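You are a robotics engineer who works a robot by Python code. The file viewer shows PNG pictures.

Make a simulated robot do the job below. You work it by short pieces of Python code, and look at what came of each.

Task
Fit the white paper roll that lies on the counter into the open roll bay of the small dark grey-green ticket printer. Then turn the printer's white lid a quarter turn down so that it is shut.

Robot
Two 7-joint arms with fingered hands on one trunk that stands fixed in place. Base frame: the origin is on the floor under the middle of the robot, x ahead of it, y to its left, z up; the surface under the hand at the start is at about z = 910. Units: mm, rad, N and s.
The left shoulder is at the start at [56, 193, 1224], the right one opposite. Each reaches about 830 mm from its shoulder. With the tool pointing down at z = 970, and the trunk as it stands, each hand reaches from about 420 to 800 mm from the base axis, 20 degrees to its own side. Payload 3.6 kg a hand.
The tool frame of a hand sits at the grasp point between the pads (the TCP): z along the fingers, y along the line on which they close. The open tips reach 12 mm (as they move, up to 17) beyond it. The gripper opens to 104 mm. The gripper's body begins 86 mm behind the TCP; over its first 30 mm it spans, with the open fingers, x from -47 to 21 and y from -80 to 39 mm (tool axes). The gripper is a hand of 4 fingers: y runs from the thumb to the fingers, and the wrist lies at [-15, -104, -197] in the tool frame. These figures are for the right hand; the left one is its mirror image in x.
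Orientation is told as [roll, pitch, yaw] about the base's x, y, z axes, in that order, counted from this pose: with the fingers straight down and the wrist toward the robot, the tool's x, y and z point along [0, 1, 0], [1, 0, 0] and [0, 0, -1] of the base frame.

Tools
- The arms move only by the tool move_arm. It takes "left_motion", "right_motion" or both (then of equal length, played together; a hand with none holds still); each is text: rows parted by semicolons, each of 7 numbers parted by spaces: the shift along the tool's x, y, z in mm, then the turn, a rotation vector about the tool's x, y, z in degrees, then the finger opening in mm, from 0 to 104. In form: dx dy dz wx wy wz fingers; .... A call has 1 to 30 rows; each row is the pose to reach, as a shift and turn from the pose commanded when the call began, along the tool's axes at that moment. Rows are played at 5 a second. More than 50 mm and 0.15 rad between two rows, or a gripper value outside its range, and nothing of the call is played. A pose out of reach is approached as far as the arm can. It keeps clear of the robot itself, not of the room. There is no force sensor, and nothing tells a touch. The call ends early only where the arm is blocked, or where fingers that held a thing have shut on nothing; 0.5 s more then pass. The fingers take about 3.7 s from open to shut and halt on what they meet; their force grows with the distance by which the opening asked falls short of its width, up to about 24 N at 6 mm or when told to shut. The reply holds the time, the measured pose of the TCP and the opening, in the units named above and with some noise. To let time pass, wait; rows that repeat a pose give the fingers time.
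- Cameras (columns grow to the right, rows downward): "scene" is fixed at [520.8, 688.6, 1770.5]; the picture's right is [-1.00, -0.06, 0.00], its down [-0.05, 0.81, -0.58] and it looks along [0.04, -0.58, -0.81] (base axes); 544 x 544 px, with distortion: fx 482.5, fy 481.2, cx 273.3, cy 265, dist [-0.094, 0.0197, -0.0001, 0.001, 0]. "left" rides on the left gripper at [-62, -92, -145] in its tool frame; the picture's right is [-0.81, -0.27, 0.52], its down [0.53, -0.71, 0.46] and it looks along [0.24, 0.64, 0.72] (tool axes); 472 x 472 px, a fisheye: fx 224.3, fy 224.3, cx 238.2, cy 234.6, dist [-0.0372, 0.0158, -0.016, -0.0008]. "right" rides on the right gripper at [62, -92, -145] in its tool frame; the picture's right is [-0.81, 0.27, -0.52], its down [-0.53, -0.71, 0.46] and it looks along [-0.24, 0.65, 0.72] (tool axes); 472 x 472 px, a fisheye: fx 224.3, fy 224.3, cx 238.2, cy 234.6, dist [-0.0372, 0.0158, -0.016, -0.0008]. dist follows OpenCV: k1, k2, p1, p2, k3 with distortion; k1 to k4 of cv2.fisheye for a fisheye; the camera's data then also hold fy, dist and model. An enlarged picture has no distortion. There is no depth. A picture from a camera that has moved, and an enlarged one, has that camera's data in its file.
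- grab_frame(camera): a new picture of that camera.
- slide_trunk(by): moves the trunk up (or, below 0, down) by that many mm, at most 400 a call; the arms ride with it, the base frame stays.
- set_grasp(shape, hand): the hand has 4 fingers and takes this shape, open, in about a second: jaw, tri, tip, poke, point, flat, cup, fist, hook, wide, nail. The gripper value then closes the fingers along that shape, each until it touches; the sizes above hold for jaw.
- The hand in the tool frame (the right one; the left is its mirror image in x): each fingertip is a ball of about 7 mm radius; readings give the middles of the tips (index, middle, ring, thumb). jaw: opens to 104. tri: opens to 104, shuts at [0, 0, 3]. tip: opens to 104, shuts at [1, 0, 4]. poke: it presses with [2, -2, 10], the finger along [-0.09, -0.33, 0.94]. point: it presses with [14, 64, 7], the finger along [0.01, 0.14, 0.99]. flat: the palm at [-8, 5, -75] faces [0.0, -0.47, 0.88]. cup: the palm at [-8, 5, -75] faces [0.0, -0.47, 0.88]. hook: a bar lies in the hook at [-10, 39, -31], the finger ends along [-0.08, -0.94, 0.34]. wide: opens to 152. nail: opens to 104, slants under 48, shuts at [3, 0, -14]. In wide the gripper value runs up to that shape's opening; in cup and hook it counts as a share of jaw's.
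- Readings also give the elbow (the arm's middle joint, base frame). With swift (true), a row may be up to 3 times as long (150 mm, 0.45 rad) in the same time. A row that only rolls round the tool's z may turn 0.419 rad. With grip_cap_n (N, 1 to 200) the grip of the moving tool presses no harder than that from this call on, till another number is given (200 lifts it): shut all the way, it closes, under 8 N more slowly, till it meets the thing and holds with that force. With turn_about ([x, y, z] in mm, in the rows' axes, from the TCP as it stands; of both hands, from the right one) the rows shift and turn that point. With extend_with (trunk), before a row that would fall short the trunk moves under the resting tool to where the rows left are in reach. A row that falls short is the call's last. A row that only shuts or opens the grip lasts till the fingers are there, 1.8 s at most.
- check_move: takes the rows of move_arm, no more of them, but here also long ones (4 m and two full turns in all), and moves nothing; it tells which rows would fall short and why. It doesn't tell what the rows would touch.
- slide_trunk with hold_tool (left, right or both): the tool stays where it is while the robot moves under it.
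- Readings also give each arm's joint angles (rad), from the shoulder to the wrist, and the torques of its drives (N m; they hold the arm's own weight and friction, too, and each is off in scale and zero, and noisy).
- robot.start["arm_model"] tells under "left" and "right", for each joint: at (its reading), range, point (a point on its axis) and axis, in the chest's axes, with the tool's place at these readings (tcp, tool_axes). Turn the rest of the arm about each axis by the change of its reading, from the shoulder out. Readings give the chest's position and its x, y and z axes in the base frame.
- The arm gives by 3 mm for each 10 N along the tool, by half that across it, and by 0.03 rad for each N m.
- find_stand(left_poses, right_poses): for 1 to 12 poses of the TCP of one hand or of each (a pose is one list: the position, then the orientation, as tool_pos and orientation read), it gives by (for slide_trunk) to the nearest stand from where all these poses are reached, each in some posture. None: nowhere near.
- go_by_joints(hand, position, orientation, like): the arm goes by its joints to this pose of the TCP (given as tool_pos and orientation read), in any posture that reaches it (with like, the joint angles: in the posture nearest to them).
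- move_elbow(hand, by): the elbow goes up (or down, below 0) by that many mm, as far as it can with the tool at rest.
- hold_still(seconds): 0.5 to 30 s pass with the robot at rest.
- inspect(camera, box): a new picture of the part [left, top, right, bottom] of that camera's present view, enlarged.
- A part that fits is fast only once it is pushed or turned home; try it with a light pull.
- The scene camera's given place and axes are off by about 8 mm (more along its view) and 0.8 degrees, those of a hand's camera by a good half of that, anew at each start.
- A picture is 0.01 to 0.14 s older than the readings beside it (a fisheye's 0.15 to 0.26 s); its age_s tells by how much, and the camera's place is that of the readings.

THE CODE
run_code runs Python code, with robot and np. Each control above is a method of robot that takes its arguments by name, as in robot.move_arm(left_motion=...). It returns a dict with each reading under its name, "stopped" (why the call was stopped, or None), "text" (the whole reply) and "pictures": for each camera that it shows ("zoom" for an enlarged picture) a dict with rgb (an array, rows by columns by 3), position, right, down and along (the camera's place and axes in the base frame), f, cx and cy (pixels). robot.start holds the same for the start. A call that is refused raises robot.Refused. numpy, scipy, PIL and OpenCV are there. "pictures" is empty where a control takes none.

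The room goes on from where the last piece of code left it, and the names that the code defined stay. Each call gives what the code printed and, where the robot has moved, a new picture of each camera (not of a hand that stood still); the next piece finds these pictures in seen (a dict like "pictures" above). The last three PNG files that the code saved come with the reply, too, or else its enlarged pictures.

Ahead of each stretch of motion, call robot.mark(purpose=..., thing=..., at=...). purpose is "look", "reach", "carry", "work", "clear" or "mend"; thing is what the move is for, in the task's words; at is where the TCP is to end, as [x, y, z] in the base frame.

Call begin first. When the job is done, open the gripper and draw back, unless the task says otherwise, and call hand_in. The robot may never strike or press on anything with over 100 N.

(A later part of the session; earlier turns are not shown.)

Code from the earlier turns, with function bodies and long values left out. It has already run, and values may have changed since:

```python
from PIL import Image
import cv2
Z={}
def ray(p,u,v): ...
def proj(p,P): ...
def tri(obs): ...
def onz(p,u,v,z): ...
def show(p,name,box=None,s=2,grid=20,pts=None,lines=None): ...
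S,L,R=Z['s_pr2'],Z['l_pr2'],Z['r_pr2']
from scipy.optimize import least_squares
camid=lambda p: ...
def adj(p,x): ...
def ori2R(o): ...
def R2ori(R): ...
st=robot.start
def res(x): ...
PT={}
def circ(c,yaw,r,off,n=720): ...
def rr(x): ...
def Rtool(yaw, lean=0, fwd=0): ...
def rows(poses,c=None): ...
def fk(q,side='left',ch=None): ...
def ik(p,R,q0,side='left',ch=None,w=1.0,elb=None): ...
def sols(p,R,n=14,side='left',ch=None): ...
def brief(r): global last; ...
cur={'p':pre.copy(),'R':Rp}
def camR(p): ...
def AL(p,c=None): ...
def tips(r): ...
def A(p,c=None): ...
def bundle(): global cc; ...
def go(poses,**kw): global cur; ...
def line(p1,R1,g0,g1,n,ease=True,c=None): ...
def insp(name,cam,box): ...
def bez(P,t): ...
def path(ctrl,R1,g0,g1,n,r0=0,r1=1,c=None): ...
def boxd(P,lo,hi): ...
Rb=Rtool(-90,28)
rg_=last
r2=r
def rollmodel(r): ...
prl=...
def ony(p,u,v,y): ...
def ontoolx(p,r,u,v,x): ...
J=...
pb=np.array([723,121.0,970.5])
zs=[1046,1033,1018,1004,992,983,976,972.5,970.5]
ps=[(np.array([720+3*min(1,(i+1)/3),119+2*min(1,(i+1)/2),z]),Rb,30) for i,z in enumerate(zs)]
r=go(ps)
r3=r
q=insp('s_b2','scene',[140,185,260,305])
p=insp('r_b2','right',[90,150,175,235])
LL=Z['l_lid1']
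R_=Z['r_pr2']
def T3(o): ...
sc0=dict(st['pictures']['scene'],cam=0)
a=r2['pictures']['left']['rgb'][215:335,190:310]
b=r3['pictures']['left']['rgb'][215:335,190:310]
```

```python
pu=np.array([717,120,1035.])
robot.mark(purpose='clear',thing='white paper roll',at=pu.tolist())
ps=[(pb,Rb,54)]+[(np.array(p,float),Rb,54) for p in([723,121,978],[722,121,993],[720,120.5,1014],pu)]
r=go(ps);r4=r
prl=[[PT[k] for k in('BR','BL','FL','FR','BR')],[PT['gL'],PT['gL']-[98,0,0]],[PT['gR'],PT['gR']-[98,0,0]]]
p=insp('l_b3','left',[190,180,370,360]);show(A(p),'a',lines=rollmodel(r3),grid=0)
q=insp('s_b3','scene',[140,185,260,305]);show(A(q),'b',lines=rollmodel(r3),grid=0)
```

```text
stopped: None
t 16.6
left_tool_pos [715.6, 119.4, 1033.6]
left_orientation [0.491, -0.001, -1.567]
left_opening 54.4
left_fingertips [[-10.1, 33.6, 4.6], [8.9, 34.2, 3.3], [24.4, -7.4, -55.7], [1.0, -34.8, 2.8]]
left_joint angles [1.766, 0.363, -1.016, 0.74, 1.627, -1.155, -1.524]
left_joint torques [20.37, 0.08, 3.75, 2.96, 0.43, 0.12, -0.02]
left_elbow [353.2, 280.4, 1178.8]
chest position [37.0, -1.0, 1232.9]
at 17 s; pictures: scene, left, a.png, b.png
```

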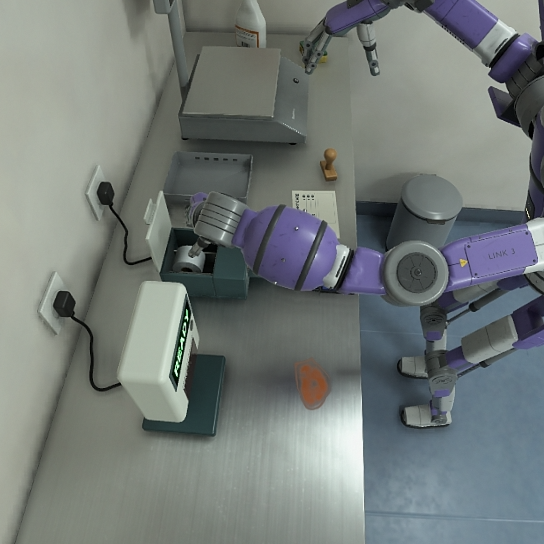

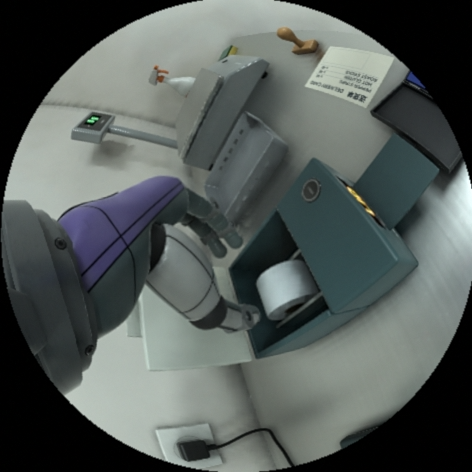

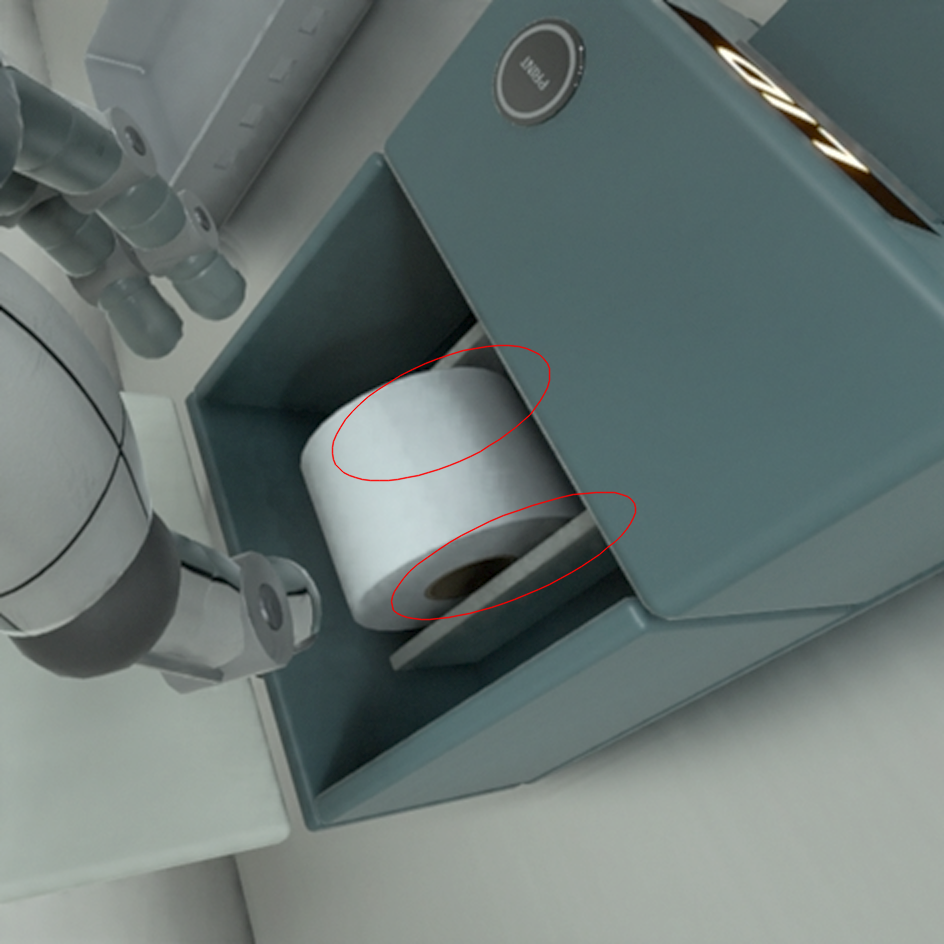

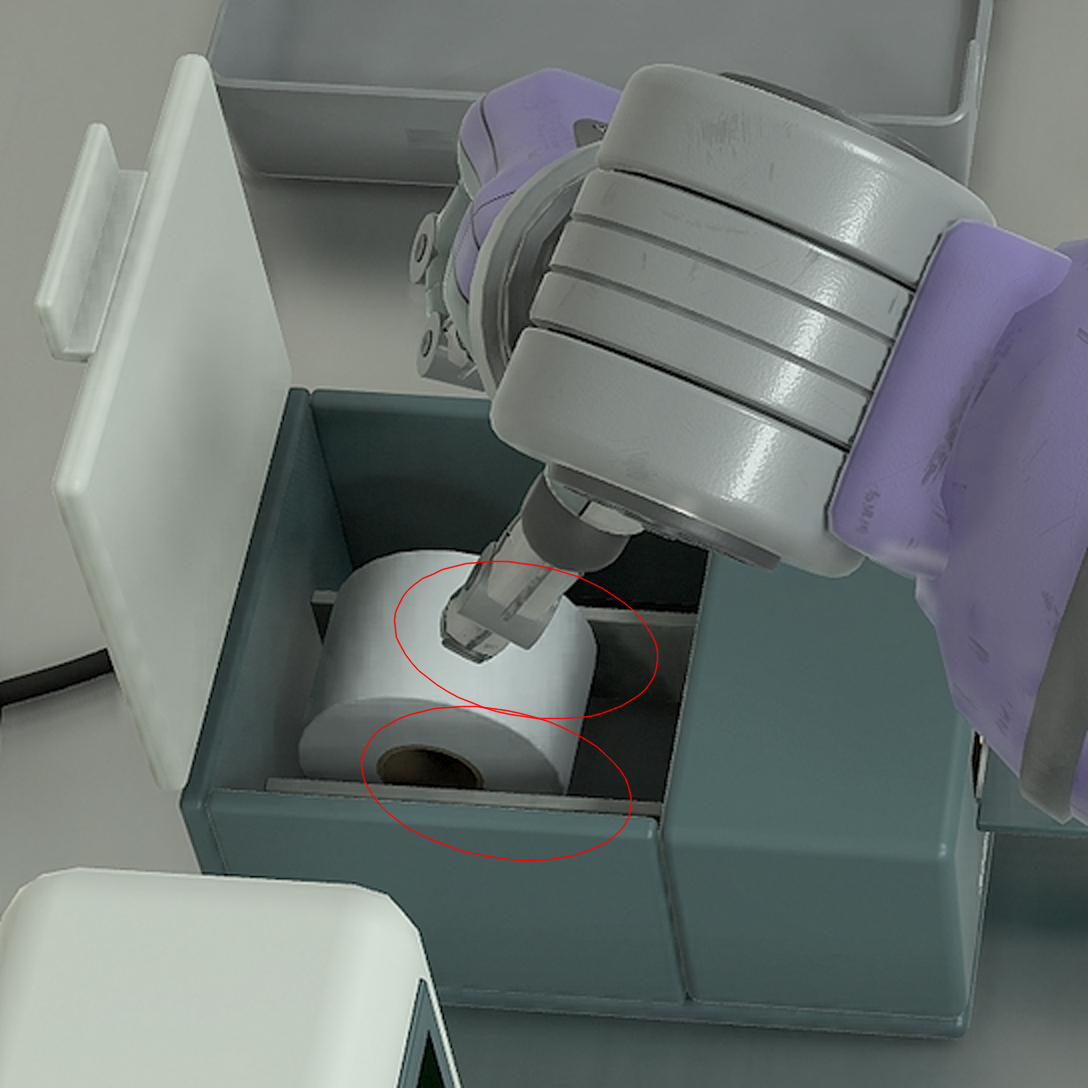

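```python
LB3,SB3=A(Z['l_b3']),A(Z['s_b3'])
ob=[(LB3,-1,[(150.5,231),(170,204),(200,188),(235,183)]),(LB3,1,[(177,307),(195,315),(205,277),(260,255)]),
(SB3,1,[(149.5,373),(175,351),(205,348),(250,361),(278,386)]),(SB3,-1,[(175,286),(215,275),(297,328),(285,300)])]
s3=least_squares(rr,[741,119,948,np.pi/2,31,41],x_scale=[1,1,1,.02,1,1],diff_step=3e-4);print(s3.x,np.round(s3.fun,1))
K=np.array([0,41,4.])   # between index and middle tips, opening 70
H0=np.array([787.5,118.5,989.5])
def lidpt(th,n,rad):
    t=np.radians(th);return H0+np.array([n*np.cos(t)-rad*np.sin(t),0,n*np.sin(t)+rad*np.cos(t)])
Rl=Rtool(0,0,26)
ptab=np.array([813,118.5,1103.])-Rl@K;print(ptab)
HP=np.array([[-9,40,4],[9,42,4],[0,-41,3],[-9,46,-13],[9,52,-9],[-9,50,-35],[10,58,-35],[27,20,-32],[25,-6,-43],[-1,-48,-22],[0,-45,-50],[24,-7,-55],[25,35,-75]],float)
def lidd(P,th):
    t=np.radians(th);d=P-H0;Q=np.stack([d[:,0]*np.cos(t)+d[:,2]*np.sin(t),d[:,1],-d[:,0]*np.sin(t)+d[:,2]*np.cos(t)],1)
    return np.array([min(boxd(q,[-3,-59,2],[3,59,109]),boxd(q,[3,-25,105],[11.6,25,122]))-7 for q in Q])
reach=path([[710,120,1110],[735,119,1150],[ptab[0]+4,118.5,1145],ptab],Rl,54,70,18,r0=0,r1=.85)
q=np.array(last['left_joint angles'])
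for p,R,g in reach:
    q,e=ik(p,R,q);d=lidd(p+HP@R.T,0);print(p.round(),d.min().round(),d.argmin(),q,round(e,1))
def arc(ths,n=18.6,rad=113):
    out=[]
    for th in ths:
        R=Rtool(0,0,26-18*max(th,0)/90);out.append((lidpt(th,n,rad)-R@K,R,70))
    return out
ar=arc(np.linspace(0,90,10))
for th,(p,R,g) in zip(np.linspace(0,90,10),ar):
    q,e=ik(p,R,q);P=p+HP@R.T;print(th,p.round(),lidd(P,th).round(),round(boxd(P,[616,60,910],[786,178,989])-7),q[3].round(2),round(e,1))
print(robot.check_move(left_motion=rows(reach+ar))['text'])
```

```text
[745.32 115.29 943.66   1.57  31.13  42.59] [1.5 1.3 1.4 0.4 2.2 1.  1.4 2.  1.4 0.6 0.3 1.7 2.  1.1 1.9 1.3 1. ]
[ 774.4   118.5  1088.62]
[ 717.  120. 1039.] 49.0 1 [ 1.76  0.38 -1.01  0.78  1.62 -1.12 -1.45] 0.0
[ 716.  120. 1044.] 46.0 1 [ 1.75  0.42 -1.01  0.86  1.59 -1.08 -1.34] 0.0
[ 716.  120. 1052.] 43.0 1 [ 1.73  0.45 -1.02  0.94  1.56 -1.02 -1.2 ] 0.0
[ 716.  120. 1061.] 40.0 1 [ 1.72  0.49 -1.02  1.03  1.5  -0.97 -1.03] 0.0
[ 716.  120. 1071.] 36.0 1 [ 1.72  0.52 -1.03  1.1   1.43 -0.92 -0.85] 0.0
[ 718.  120. 1081.] 31.0 1 [ 1.72  0.54 -1.03  1.17  1.34 -0.88 -0.65] 0.0
[ 720.  120. 1093.] 26.0 1 [ 1.72  0.55 -1.03  1.22  1.22 -0.86 -0.44] 0.0
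[ 724.  120. 1104.] 25.0 1 [ 1.72  0.55 -1.03  1.26  1.1  -0.86 -0.23] 0.0
[ 729.  119. 1115.] 23.0 1 [ 1.72  0.53 -1.01  1.27  0.98 -0.88 -0.04] 0.0
[ 737.  119. 1125.] 25.0 1 [ 1.73  0.5  -1.    1.26  0.86 -0.9   0.13] 0.0
[ 748.  119. 1131.] 25.0 0 [ 1.74  0.46 -0.99  1.23  0.76 -0.93  0.27] 0.0
[ 759.  119. 1130.] 24.0 0 [ 1.74  0.42 -0.98  1.18  0.67 -0.94  0.39] 0.0
[ 767.  119. 1123.] 18.0 0 [ 1.73  0.39 -0.98  1.14  0.58 -0.95  0.51] 0.0
[ 772.  119. 1114.] 12.0 0 [ 1.72  0.36 -0.97  1.12  0.51 -0.96  0.61] 0.0
[ 774.  119. 1105.] 8.0 0 [ 1.7   0.34 -0.97  1.11  0.44 -0.98  0.7 ] 0.0
[ 775.  119. 1098.] 6.0 0 [ 1.69  0.34 -0.97  1.1   0.42 -0.97  0.72] 0.0
[ 775.  119. 1092.] 6.0 0 [ 1.68  0.34 -0.97  1.1   0.42 -0.96  0.73] 0.0
[ 774.  118. 1089.] 6.0 0 [ 1.67  0.34 -0.98  1.1   0.41 -0.96  0.73] 0.0
0.0 [ 767.  118. 1088.] [-1.  1. 46.  2.  6. 23. 27. 17. 42. 63. 74. 51. 57.] 71 1.15 0.0
10.0 [ 747.  118. 1091.] [-1.  1. 51.  5.  9. 25. 29. 18. 41. 64. 76. 51. 60.] 76 1.26 0.0
20.0 [ 727.  118. 1090.] [-1.  1. 53.  7. 11. 27. 31. 20. 42. 66. 77. 52. 63.] 76 1.36 0.0
30.0 [ 707.  118. 1086.] [-1.  1. 55.  9. 13. 29. 33. 23. 44. 68. 77. 54. 64.] 74 1.44 0.0
40.0 [ 689.  118. 1079.] [-1.  1. 57. 12. 15. 31. 36. 25. 46. 68. 78. 57. 66.] 68 1.51 0.0
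50.0 [ 672.  118. 1069.] [-1.  1. 57. 14. 16. 34. 38. 27. 49. 69. 81. 60. 69.] 59 1.57 0.0
60.0 [ 658.  118. 1056.] [-1.  1. 58. 16. 17. 36. 40. 29. 51. 71. 84. 61. 71.] 47 1.61 0.0
70.0 [ 647.  118. 1041.] [-1.  1. 60. 17. 17. 38. 42. 31. 53. 74. 86. 63. 73.] 34 1.64 0.0
80.0 [ 638.  118. 1024.] [-0.  0. 62. 18. 16. 40. 42. 34. 55. 77. 88. 66. 76.] 24 1.65 0.0
90.0 [ 633.  118. 1006.] [-0.  0. 65. 18. 14. 40. 41. 36. 57. 78. 90. 68. 78.] 12 1.64 0.0
every row is in reach
left fingertips at the last pose, as now bent (base frame): [[668.0, 109.0, 1007.0], [668.0, 127.0, 1007.0], [619.0, 143.0, 1060.0], [599.0, 118.0, 999.0]]
at 17 s; pictures: scene
```

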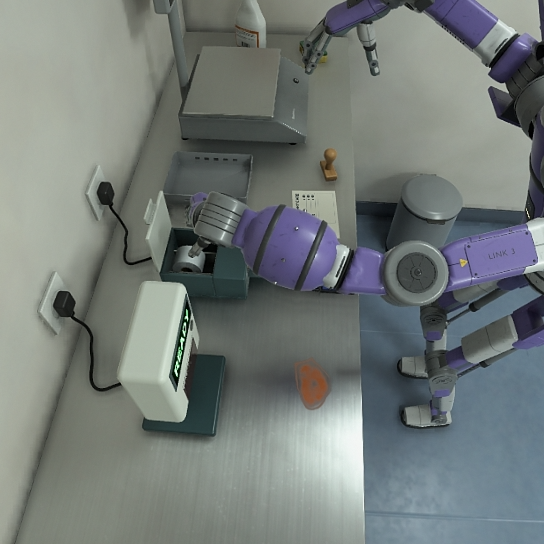

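```python
robot.mark(purpose='reach',thing="printer's white lid",at=ptab.round().tolist())
r=go(reach);r5=r;print(tips(r))
def lidlines(th):
    e=np.array([0,1,0.])
    return [[lidpt(th,3,3)+59*e,lidpt(th,3,108)+59*e,lidpt(th,3,108)-59*e,lidpt(th,3,3)-59*e,lidpt(th,3,3)+59*e],[lidpt(th,11.6,105.5)+24.5*e,lidpt(th,11.6,122)+24.5*e,lidpt(th,11.6,122)-24.5*e,lidpt(th,11.6,105.5)-24.5*e,lidpt(th,11.6,105.5)+24.5*e]]
q=insp('s_l1','scene',[125,175,255,305]);show(A(q),'a',lines=lidlines(0),pts=proj(A(q),tips(r)),grid=0)
p=insp('r_l1','right',[90,100,210,220]);show(A(p),'b',lines=lidlines(0),pts=proj(A(p),tips(r)),grid=0)
p=insp('l_l1','left',[170,160,370,360]);show(A(p),'c',lines=lidlines(0),pts=proj(A(p),tips(r)))
```

```text
stopped: None
t 20.4
left_tool_pos [773.4, 118.2, 1089.5]
left_orientation [0.001, -0.453, -0.003]
left_opening 68.6
left_fingertips [[-8.8, 41.8, 4.0], [8.5, 41.7, 3.9], [24.4, -7.4, -55.7], [-0.5, -42.0, 3.4]]
left_joint angles [1.688, 0.346, -1.012, 1.105, 0.429, -0.956, 0.752]
left_joint torques [19.9, 1.18, 3.83, 3.37, -0.55, 0.46, 0.06]
left_elbow [352.1, 275.5, 1157.6]
chest position [37.1, -1.0, 1232.7]
[[ 812.71  109.29 1104.19]
 [ 812.62  126.59 1104.25]
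 [ 742.43  142.64 1136.37]
 [ 737.12  117.81 1068.06]]
at 20 s; pictures: scene, left, a.png, b.png, c.png
```

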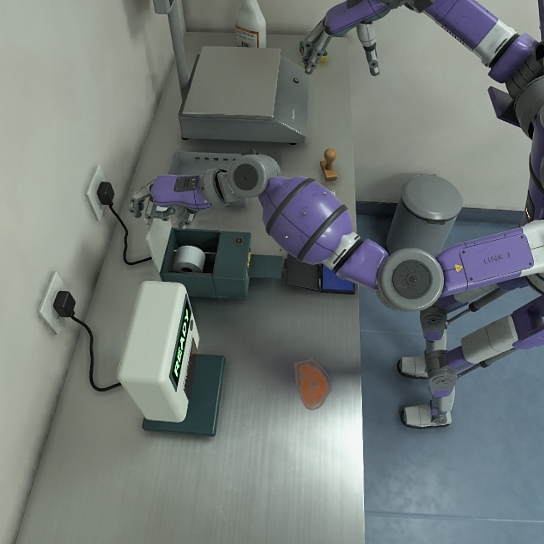

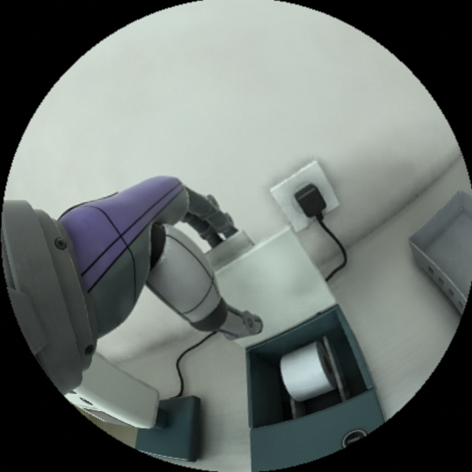

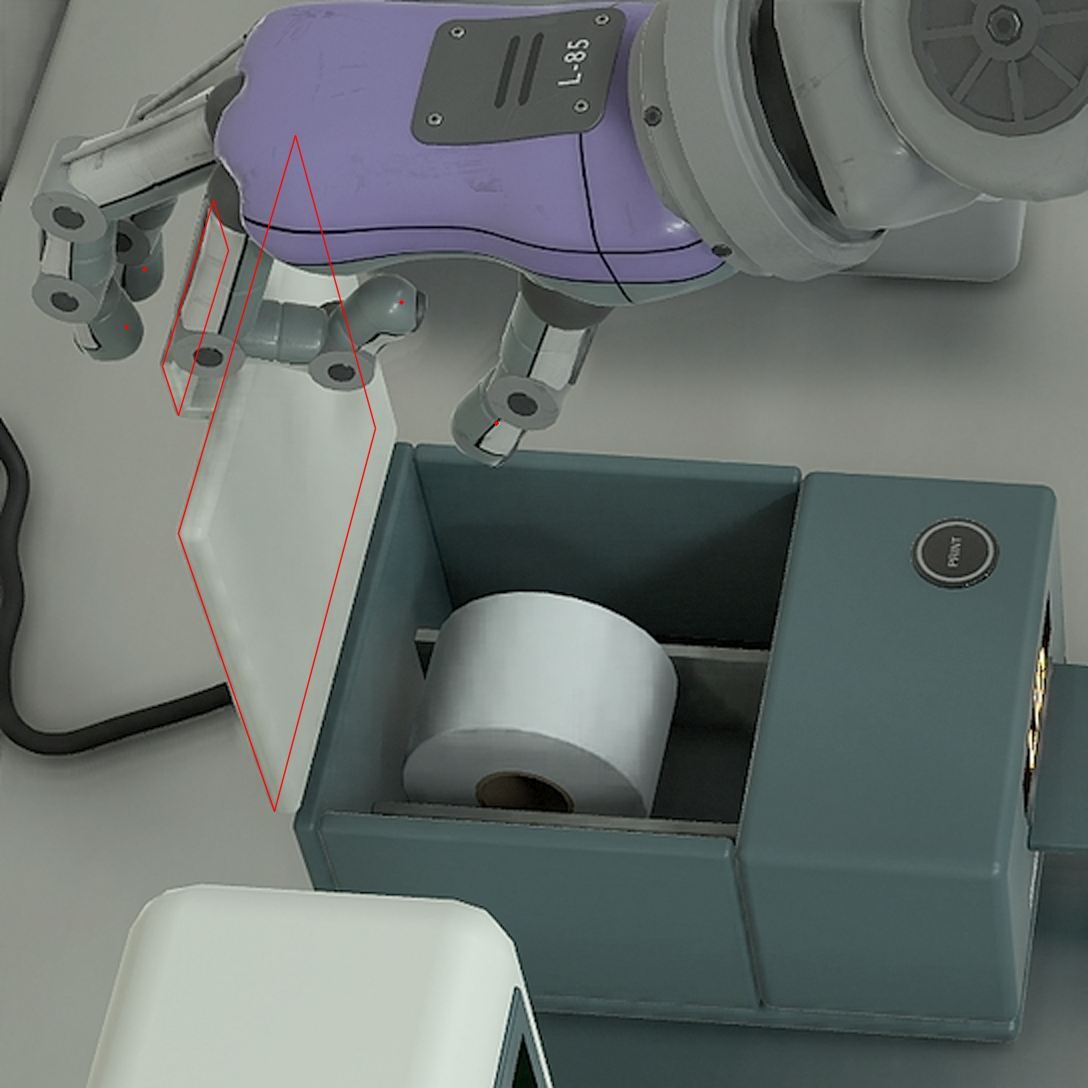

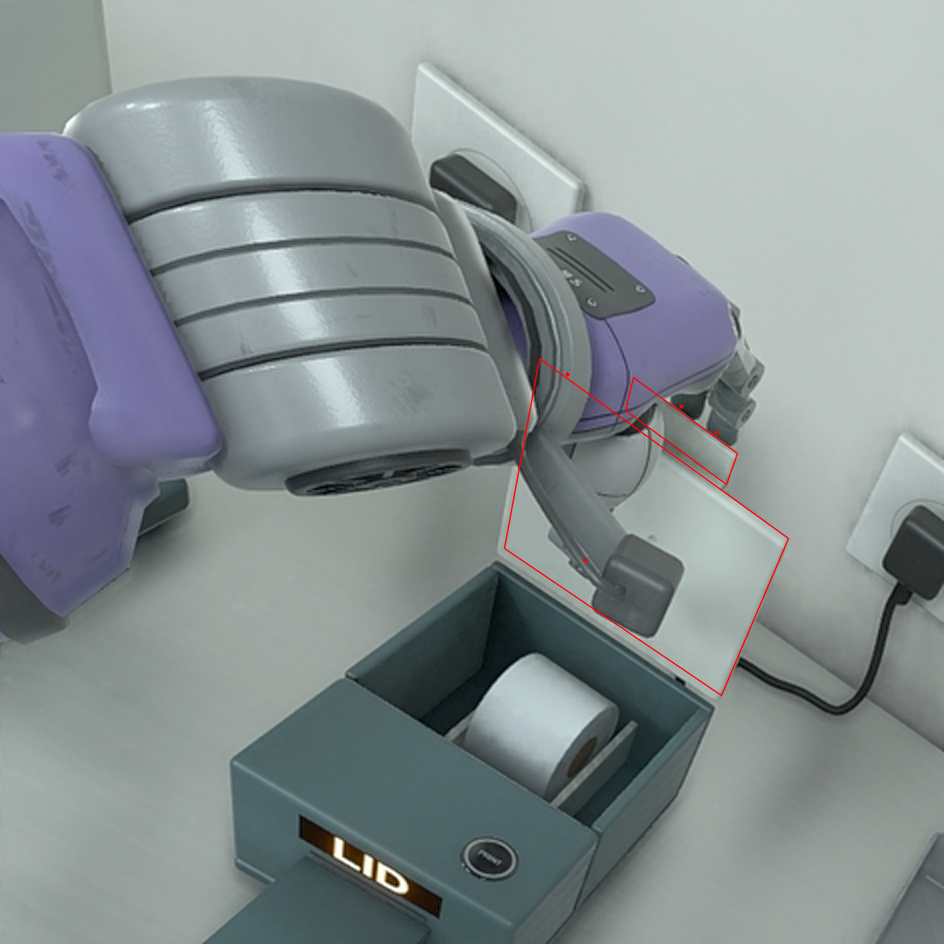

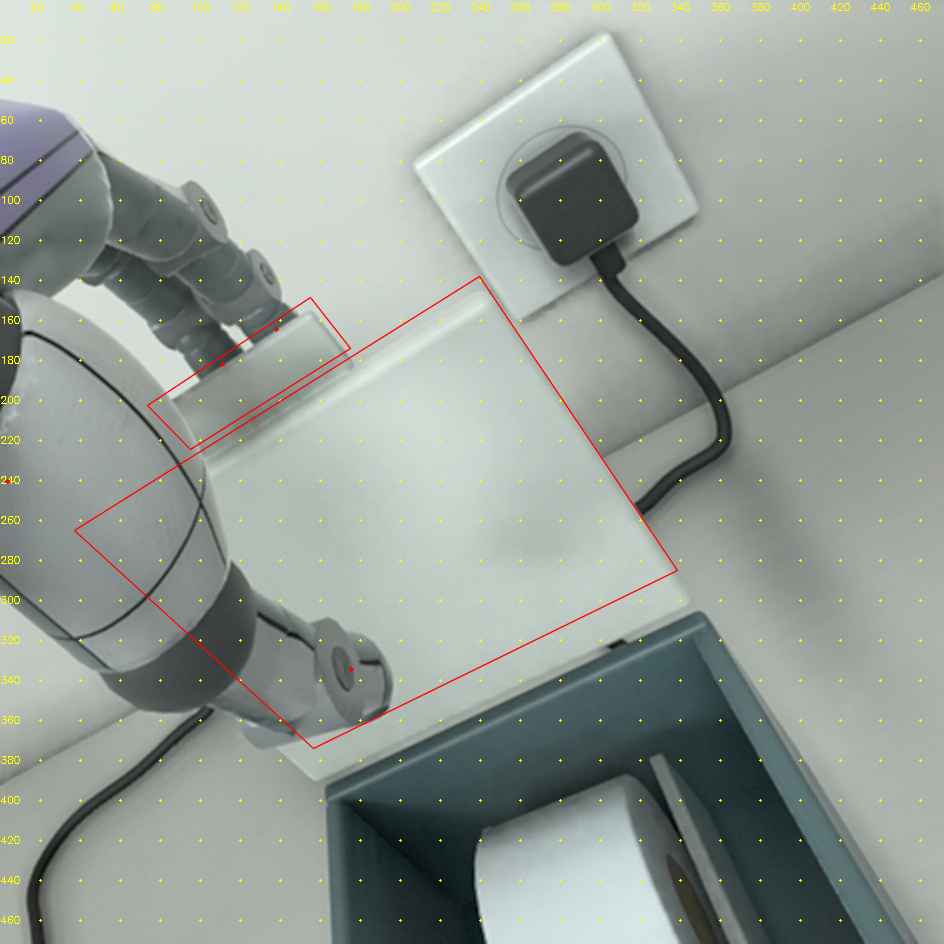

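```python
K=np.array([0,41.7,4.]);H0=np.array([786,118.5,989.])
end=arc([90],rad=112)[0][0]
robot.mark(purpose='work',thing="printer's white lid",at=end.round().tolist())
r=go(arc([-1,3,8,15,22,30,38,45],rad=112));print(tips(r))
q=insp('s_l2','scene',[135,180,265,310]);show(A(q),'a',lines=lidlines(45)+prl[:1],pts=proj(A(q),tips(r)),grid=0)
p=insp('l_l2','left',[170,180,390,400]);show(A(p),'c',lines=lidlines(45)+prl[:1],pts=proj(A(p),tips(r)),grid=0)
```

```text
stopped: None
t 22.5
left_tool_pos [677.4, 117.5, 1071.7]
left_orientation [-0.001, -0.3, 0.002]
left_opening 69.4
left_fingertips [[-8.8, 41.8, 4.0], [8.5, 41.7, 3.9], [24.4, -7.4, -55.7], [-0.5, -42.0, 3.4]]
left_joint angles [1.627, 0.534, -1.033, 1.566, 0.534, -1.283, 0.876]
left_joint torques [17.91, 0.99, 5.07, 1.85, -0.5, 0.26, -0.04]
left_elbow [326.2, 333.1, 1143.1]
chest position [37.8, -0.4, 1230.6]
[[ 718.53  108.78 1080.24]
 [ 718.38  126.08 1080.29]
 [ 653.83  141.91 1122.7 ]
 [ 638.28  116.92 1056.04]]
at 22 s; pictures: scene, left, a.png, c.png
```

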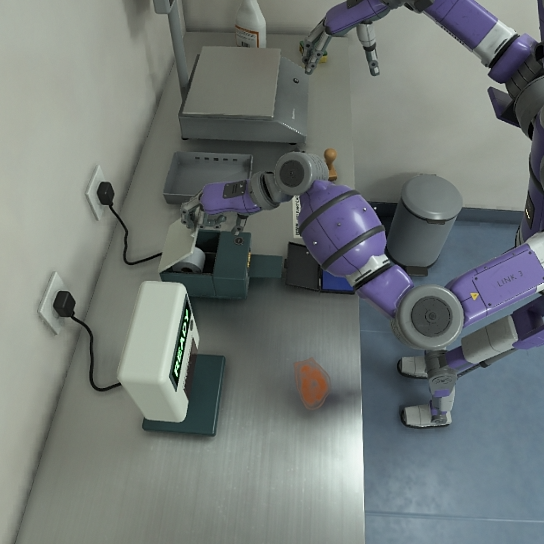

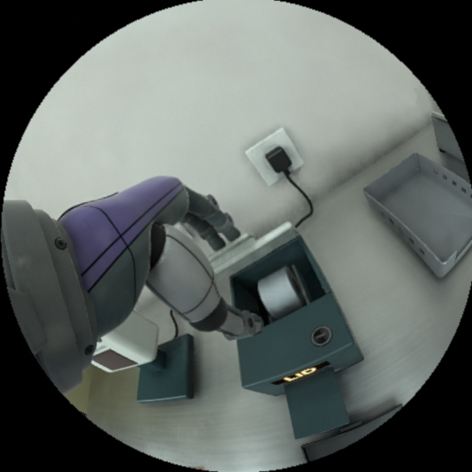

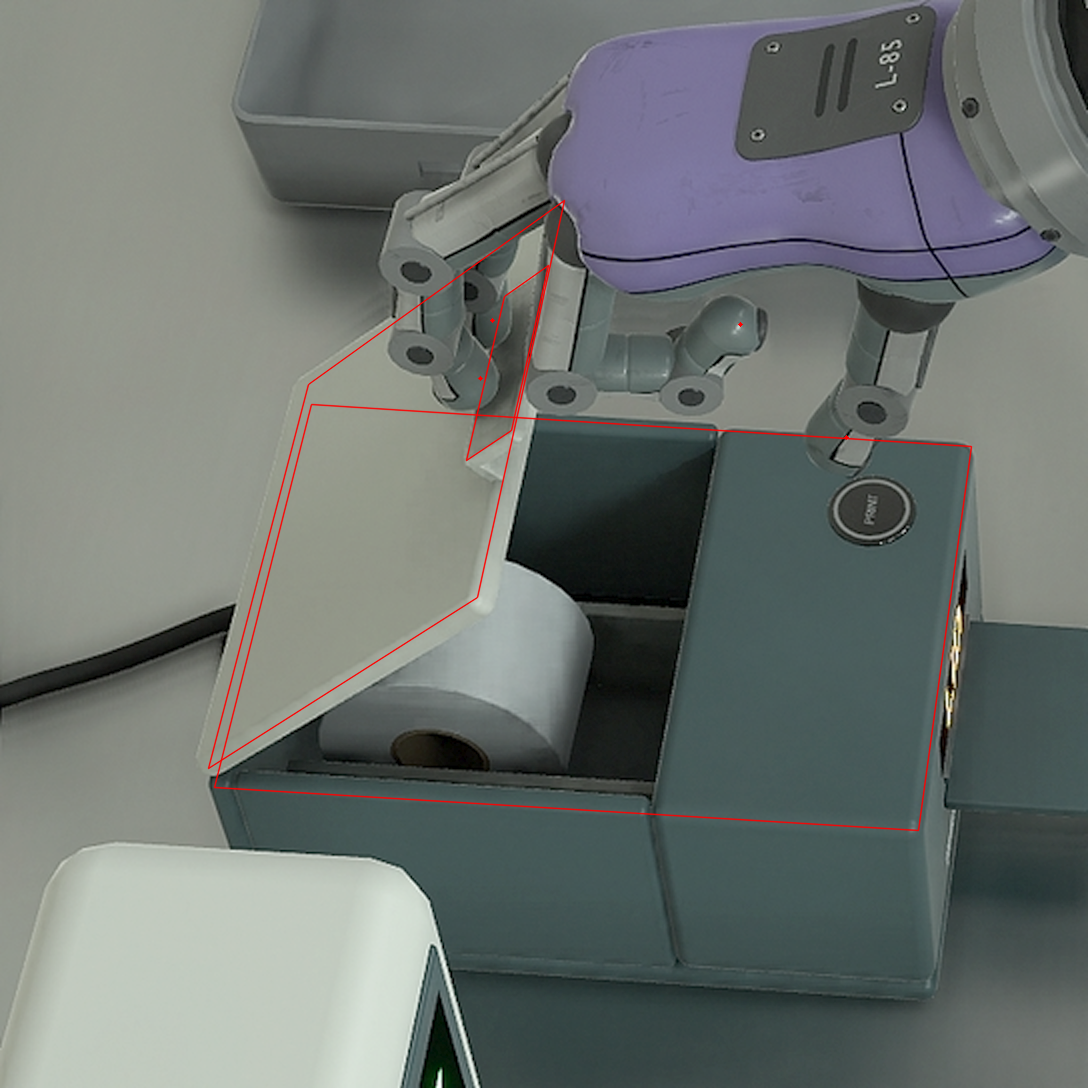

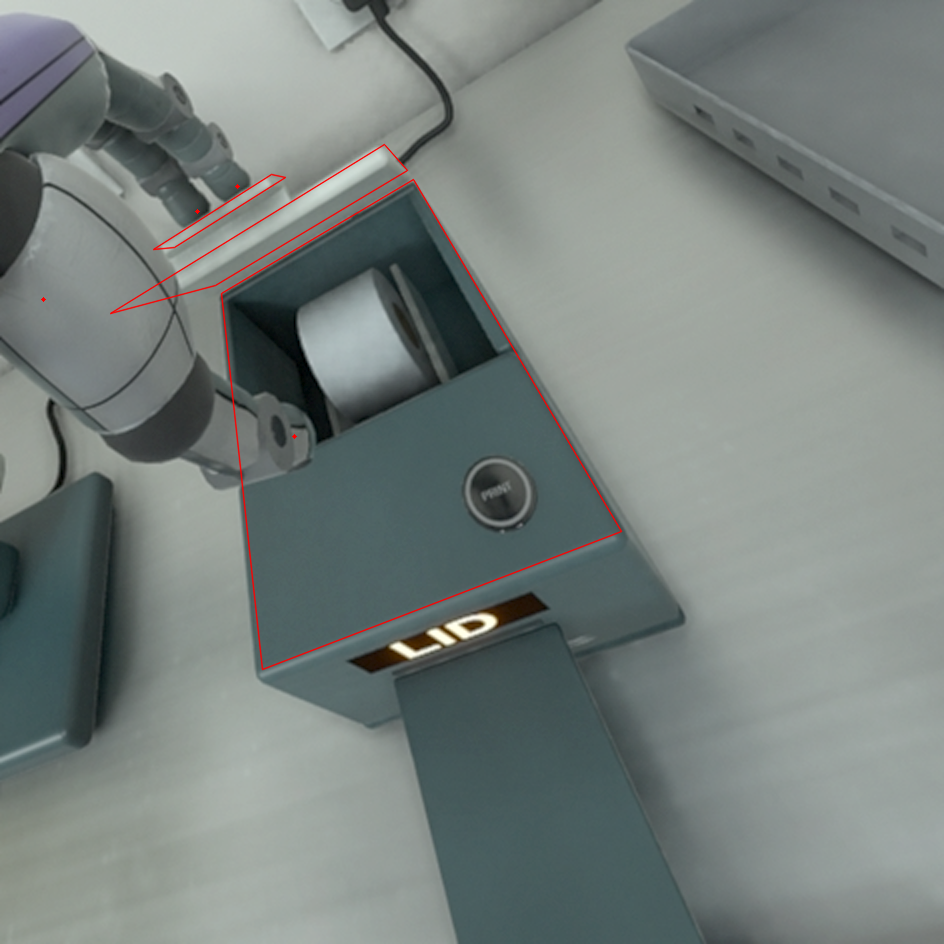

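```python
r=go(arc([50],rad=113)+arc([58,66,74,81,86,89,90],rad=114.5));print(tips(r))
q=insp('s_l3','scene',[150,200,260,310]);show(A(q),'a',lines=lidlines(90)+prl[:1],pts=proj(A(q),tips(r)),grid=0)
p=insp('r_l3','right',[90,150,175,235]);show(A(p),'b',grid=0)
p=insp('l_l3','left',[170,170,370,370]);show(A(p),'c',pts=proj(A(p),tips(r)),grid=0)
```

```text
stopped: None
t 24.6
left_tool_pos [630.6, 117.9, 1008.1]
left_orientation [0.001, -0.149, -0.001]
left_opening 69.5
left_fingertips [[-8.8, 41.8, 4.0], [8.0, 43.3, 4.2], [24.4, -7.4, -55.7], [-0.5, -42.0, 3.4]]
left_joint angles [1.517, 0.578, -1.04, 1.67, 0.578, -1.367, 0.909]
left_joint torques [13.38, 2.48, 3.74, 1.56, -0.16, -0.22, 0.0]
left_elbow [308.6, 342.2, 1118.2]
chest position [37.5, -0.5, 1230.7]
[[ 672.52  109.06 1010.34]
 [ 674.05  125.86 1010.38]
 [ 615.03  142.26 1062.11]
 [ 589.57  117.44  998.5 ]]
at 25 s; pictures: scene, left, a.png, b.png, c.png
```

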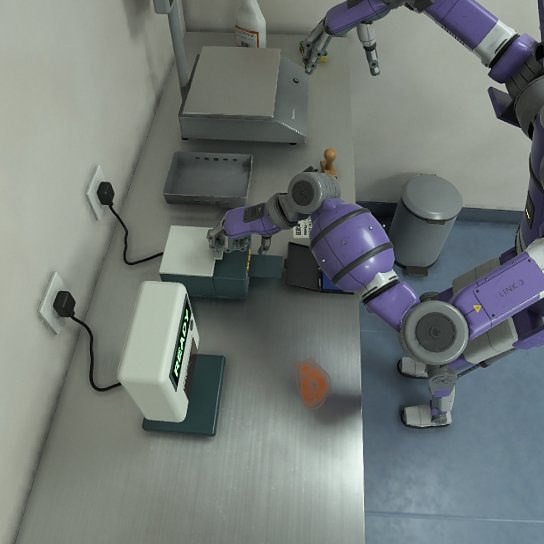

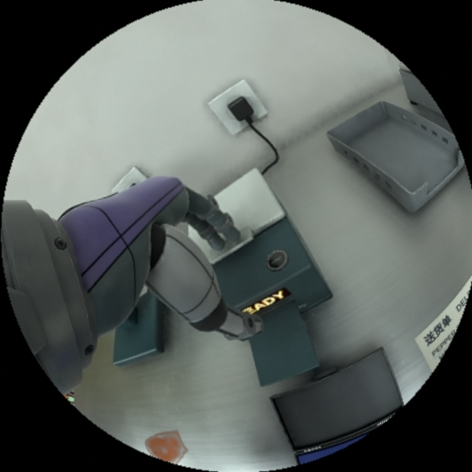

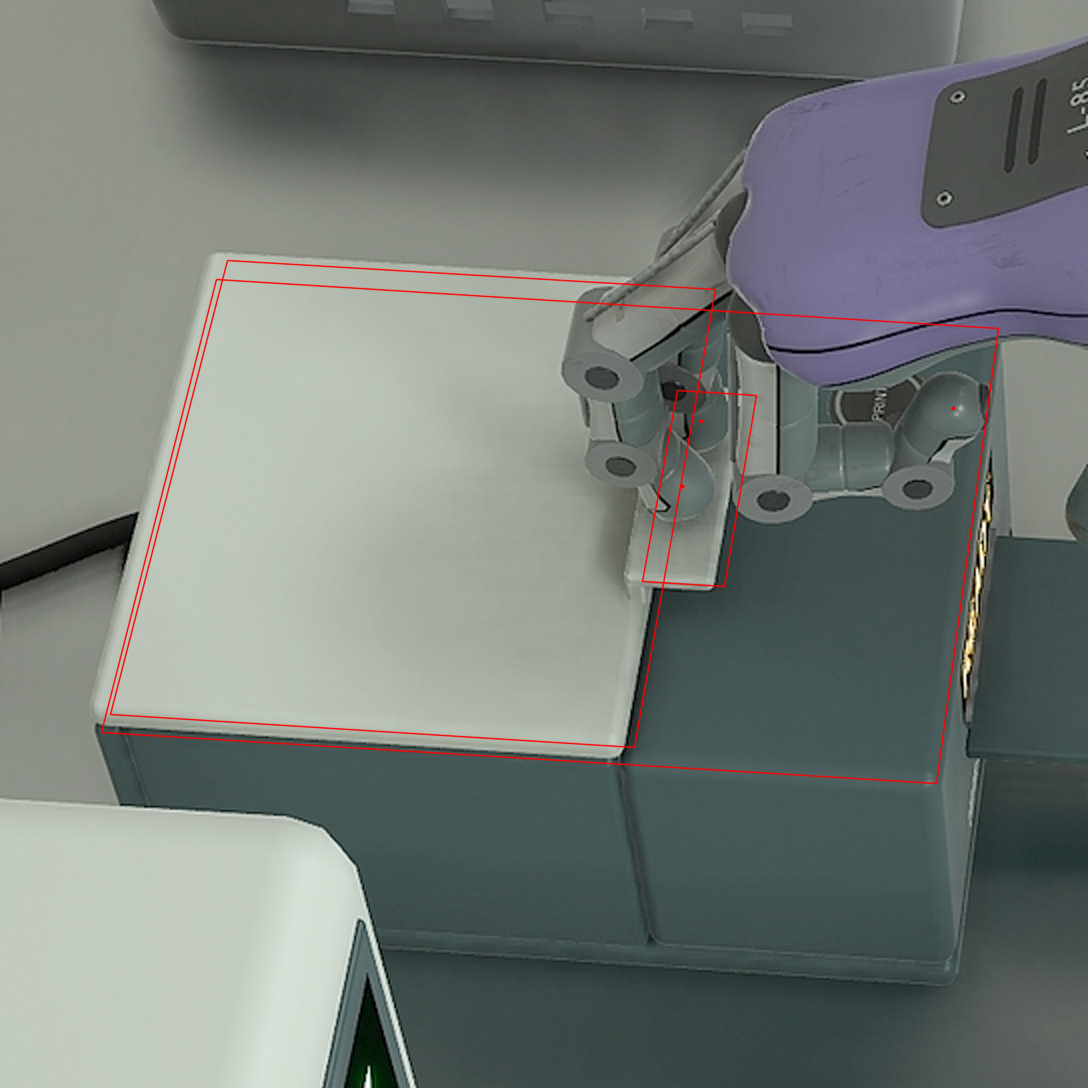

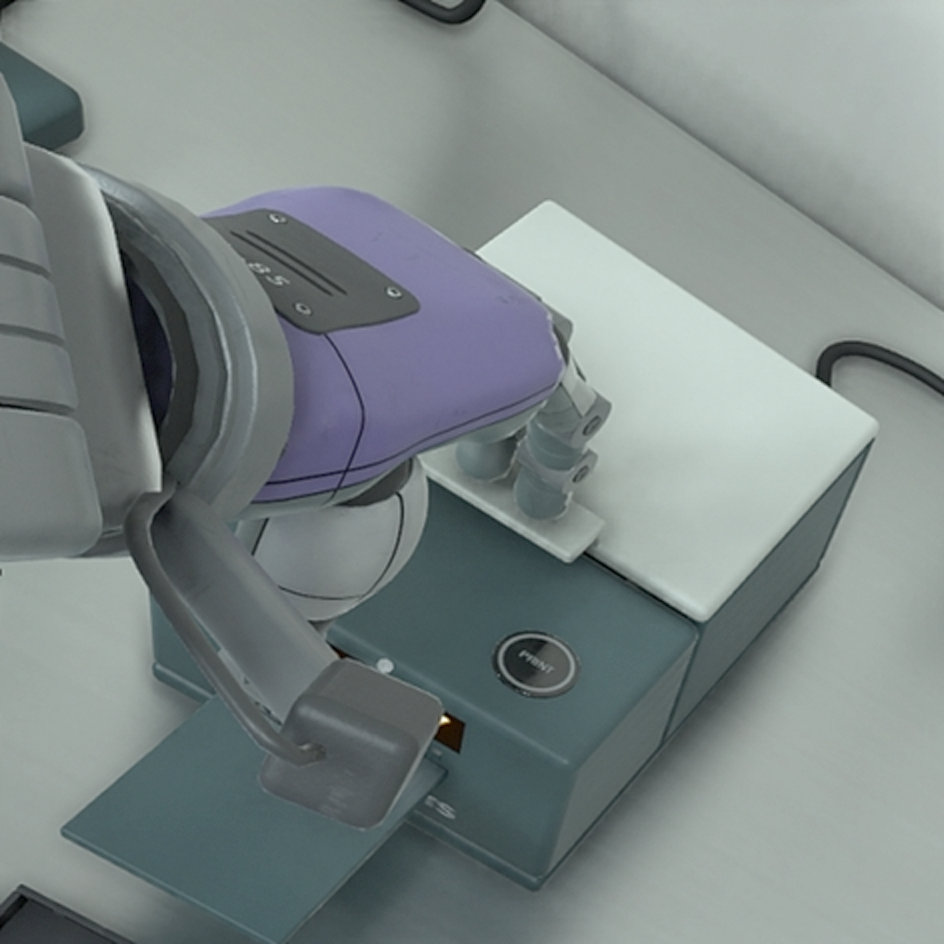

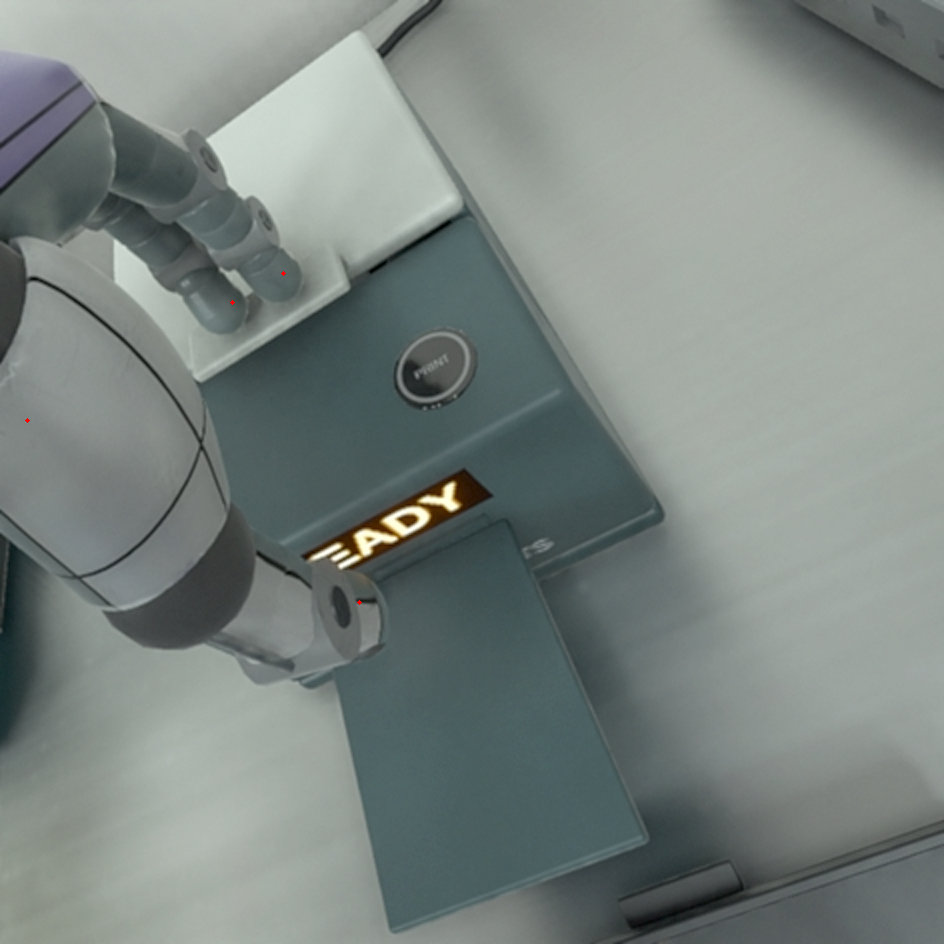

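```python
pe=np.array([555,175,1125.])
robot.mark(purpose='clear',thing="printer's white lid",at=pe.tolist())
ps=path([cur['p']+[0,0,70],pe],cur['R'],66,104,8)
r=go(ps)
q=insp('s_f','scene',[150,200,260,310]);show(A(q),'a',grid=0)
p=insp('r_f','right',[90,150,175,235]);show(A(p),'b',grid=0)
u,v=proj(robot.grab_frame(camera='left')['pictures']['left'],[690,119,975])[0]
p=insp('l_f','left',[int(u-60),int(v-60),int(u+60),int(v+60)]);show(A(p),'c',grid=0)
```

```text
stopped: None
t 26.5
left_tool_pos [555.4, 173.2, 1125.1]
left_orientation [0.002, -0.144, 0.001]
left_opening 103.7
left_fingertips [[-7.5, 59.8, 3.2], [8.0, 59.1, 3.0], [24.4, -7.4, -55.7], [0.4, -58.2, 2.3]]
left_joint angles [1.646, 0.798, -0.871, 1.988, 0.852, -1.637, 0.894]
left_joint torques [14.58, 1.65, 4.89, -0.52, -0.54, 0.16, -0.04]
left_elbow [285.6, 398.4, 1166.9]
chest position [37.8, -0.4, 1230.4]
at 27 s; pictures: scene, left, a.png, b.png, c.png
```

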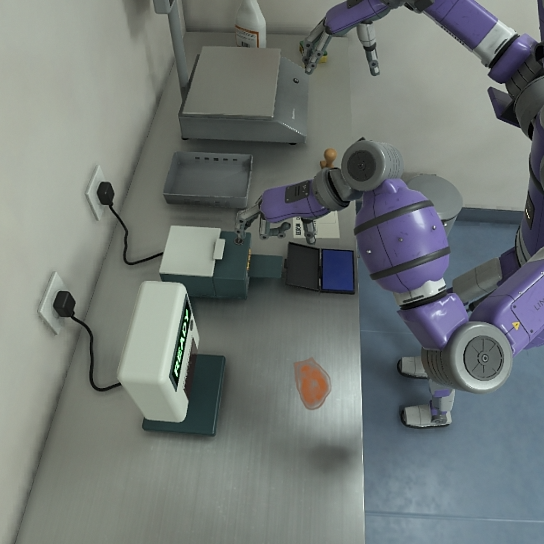

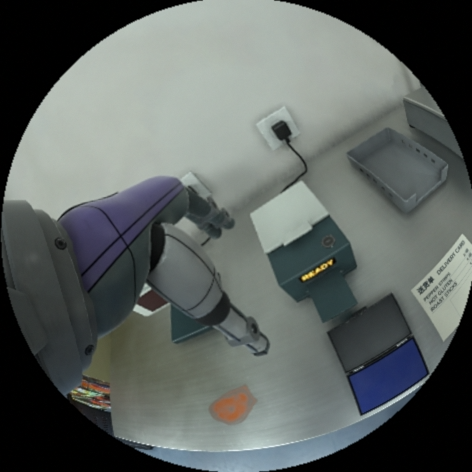

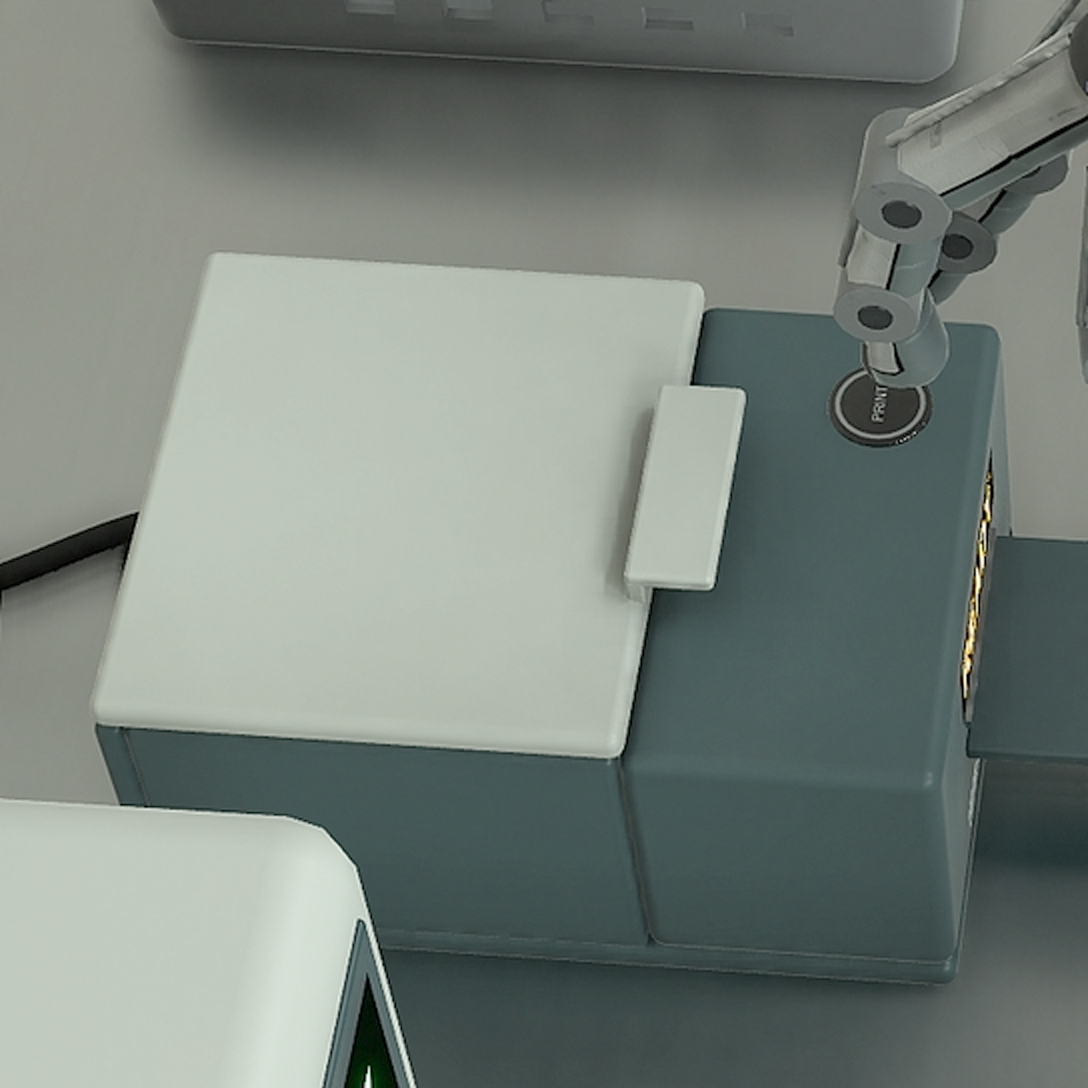

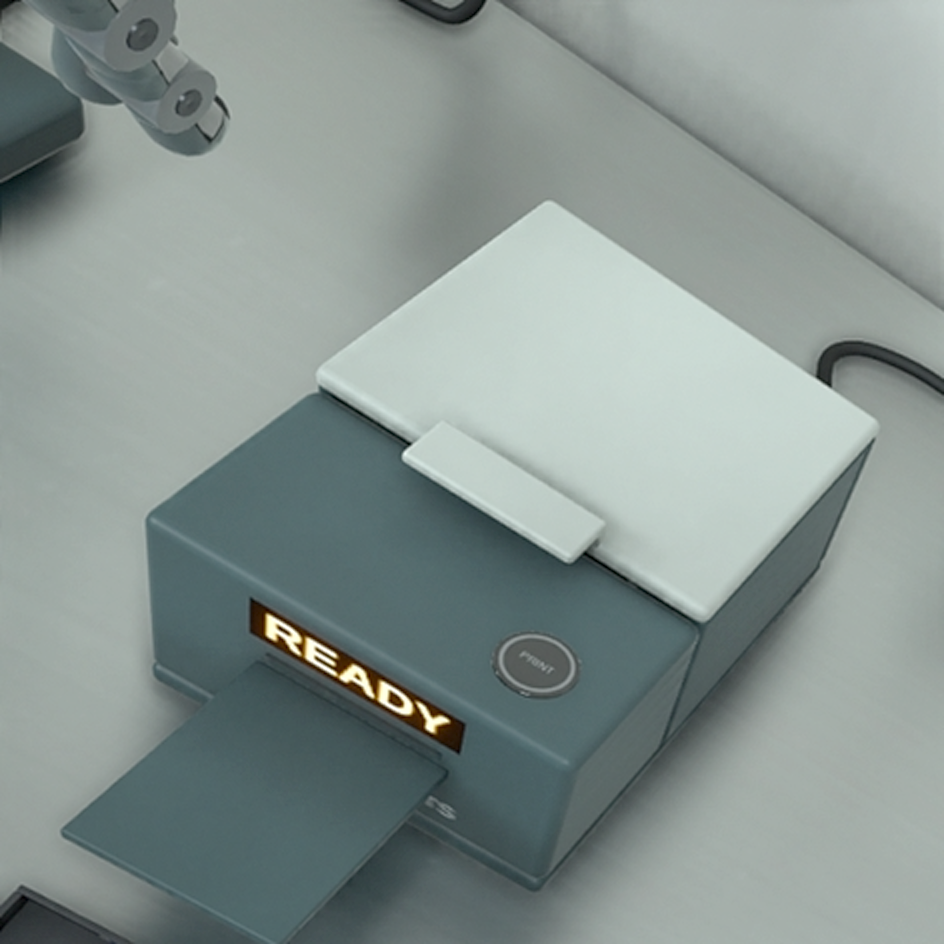

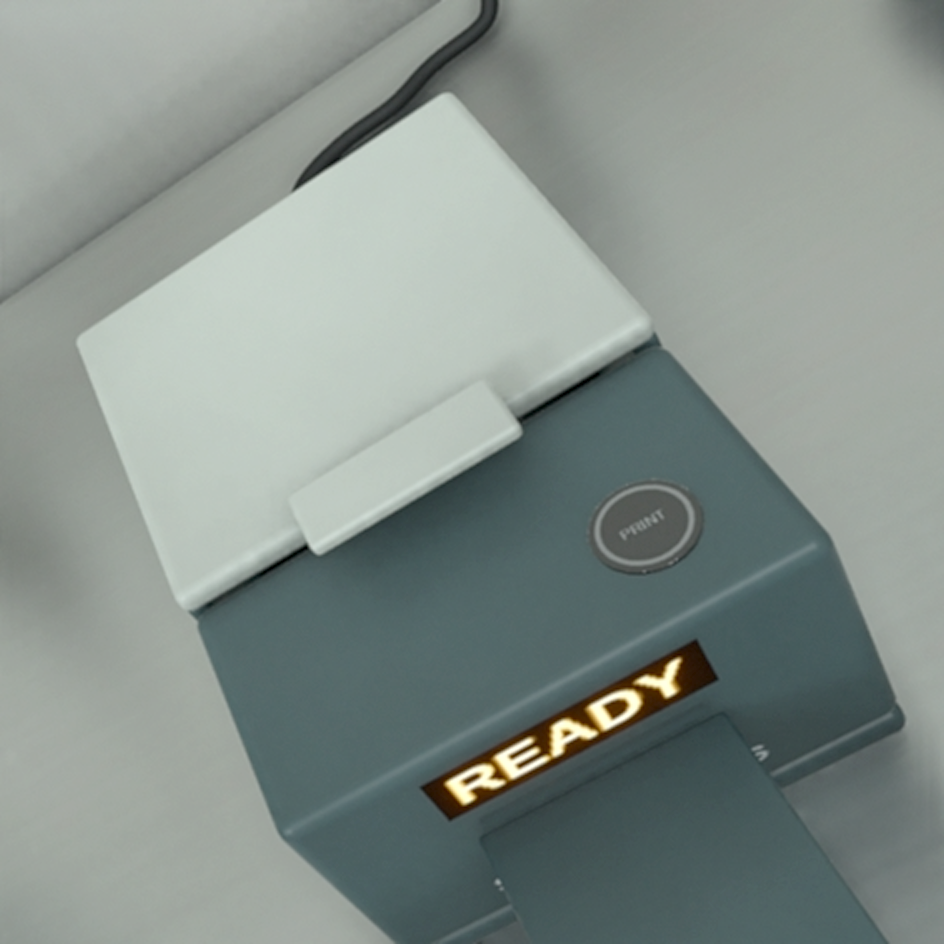

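Request:
hand_in()

```text
Handed in.
```

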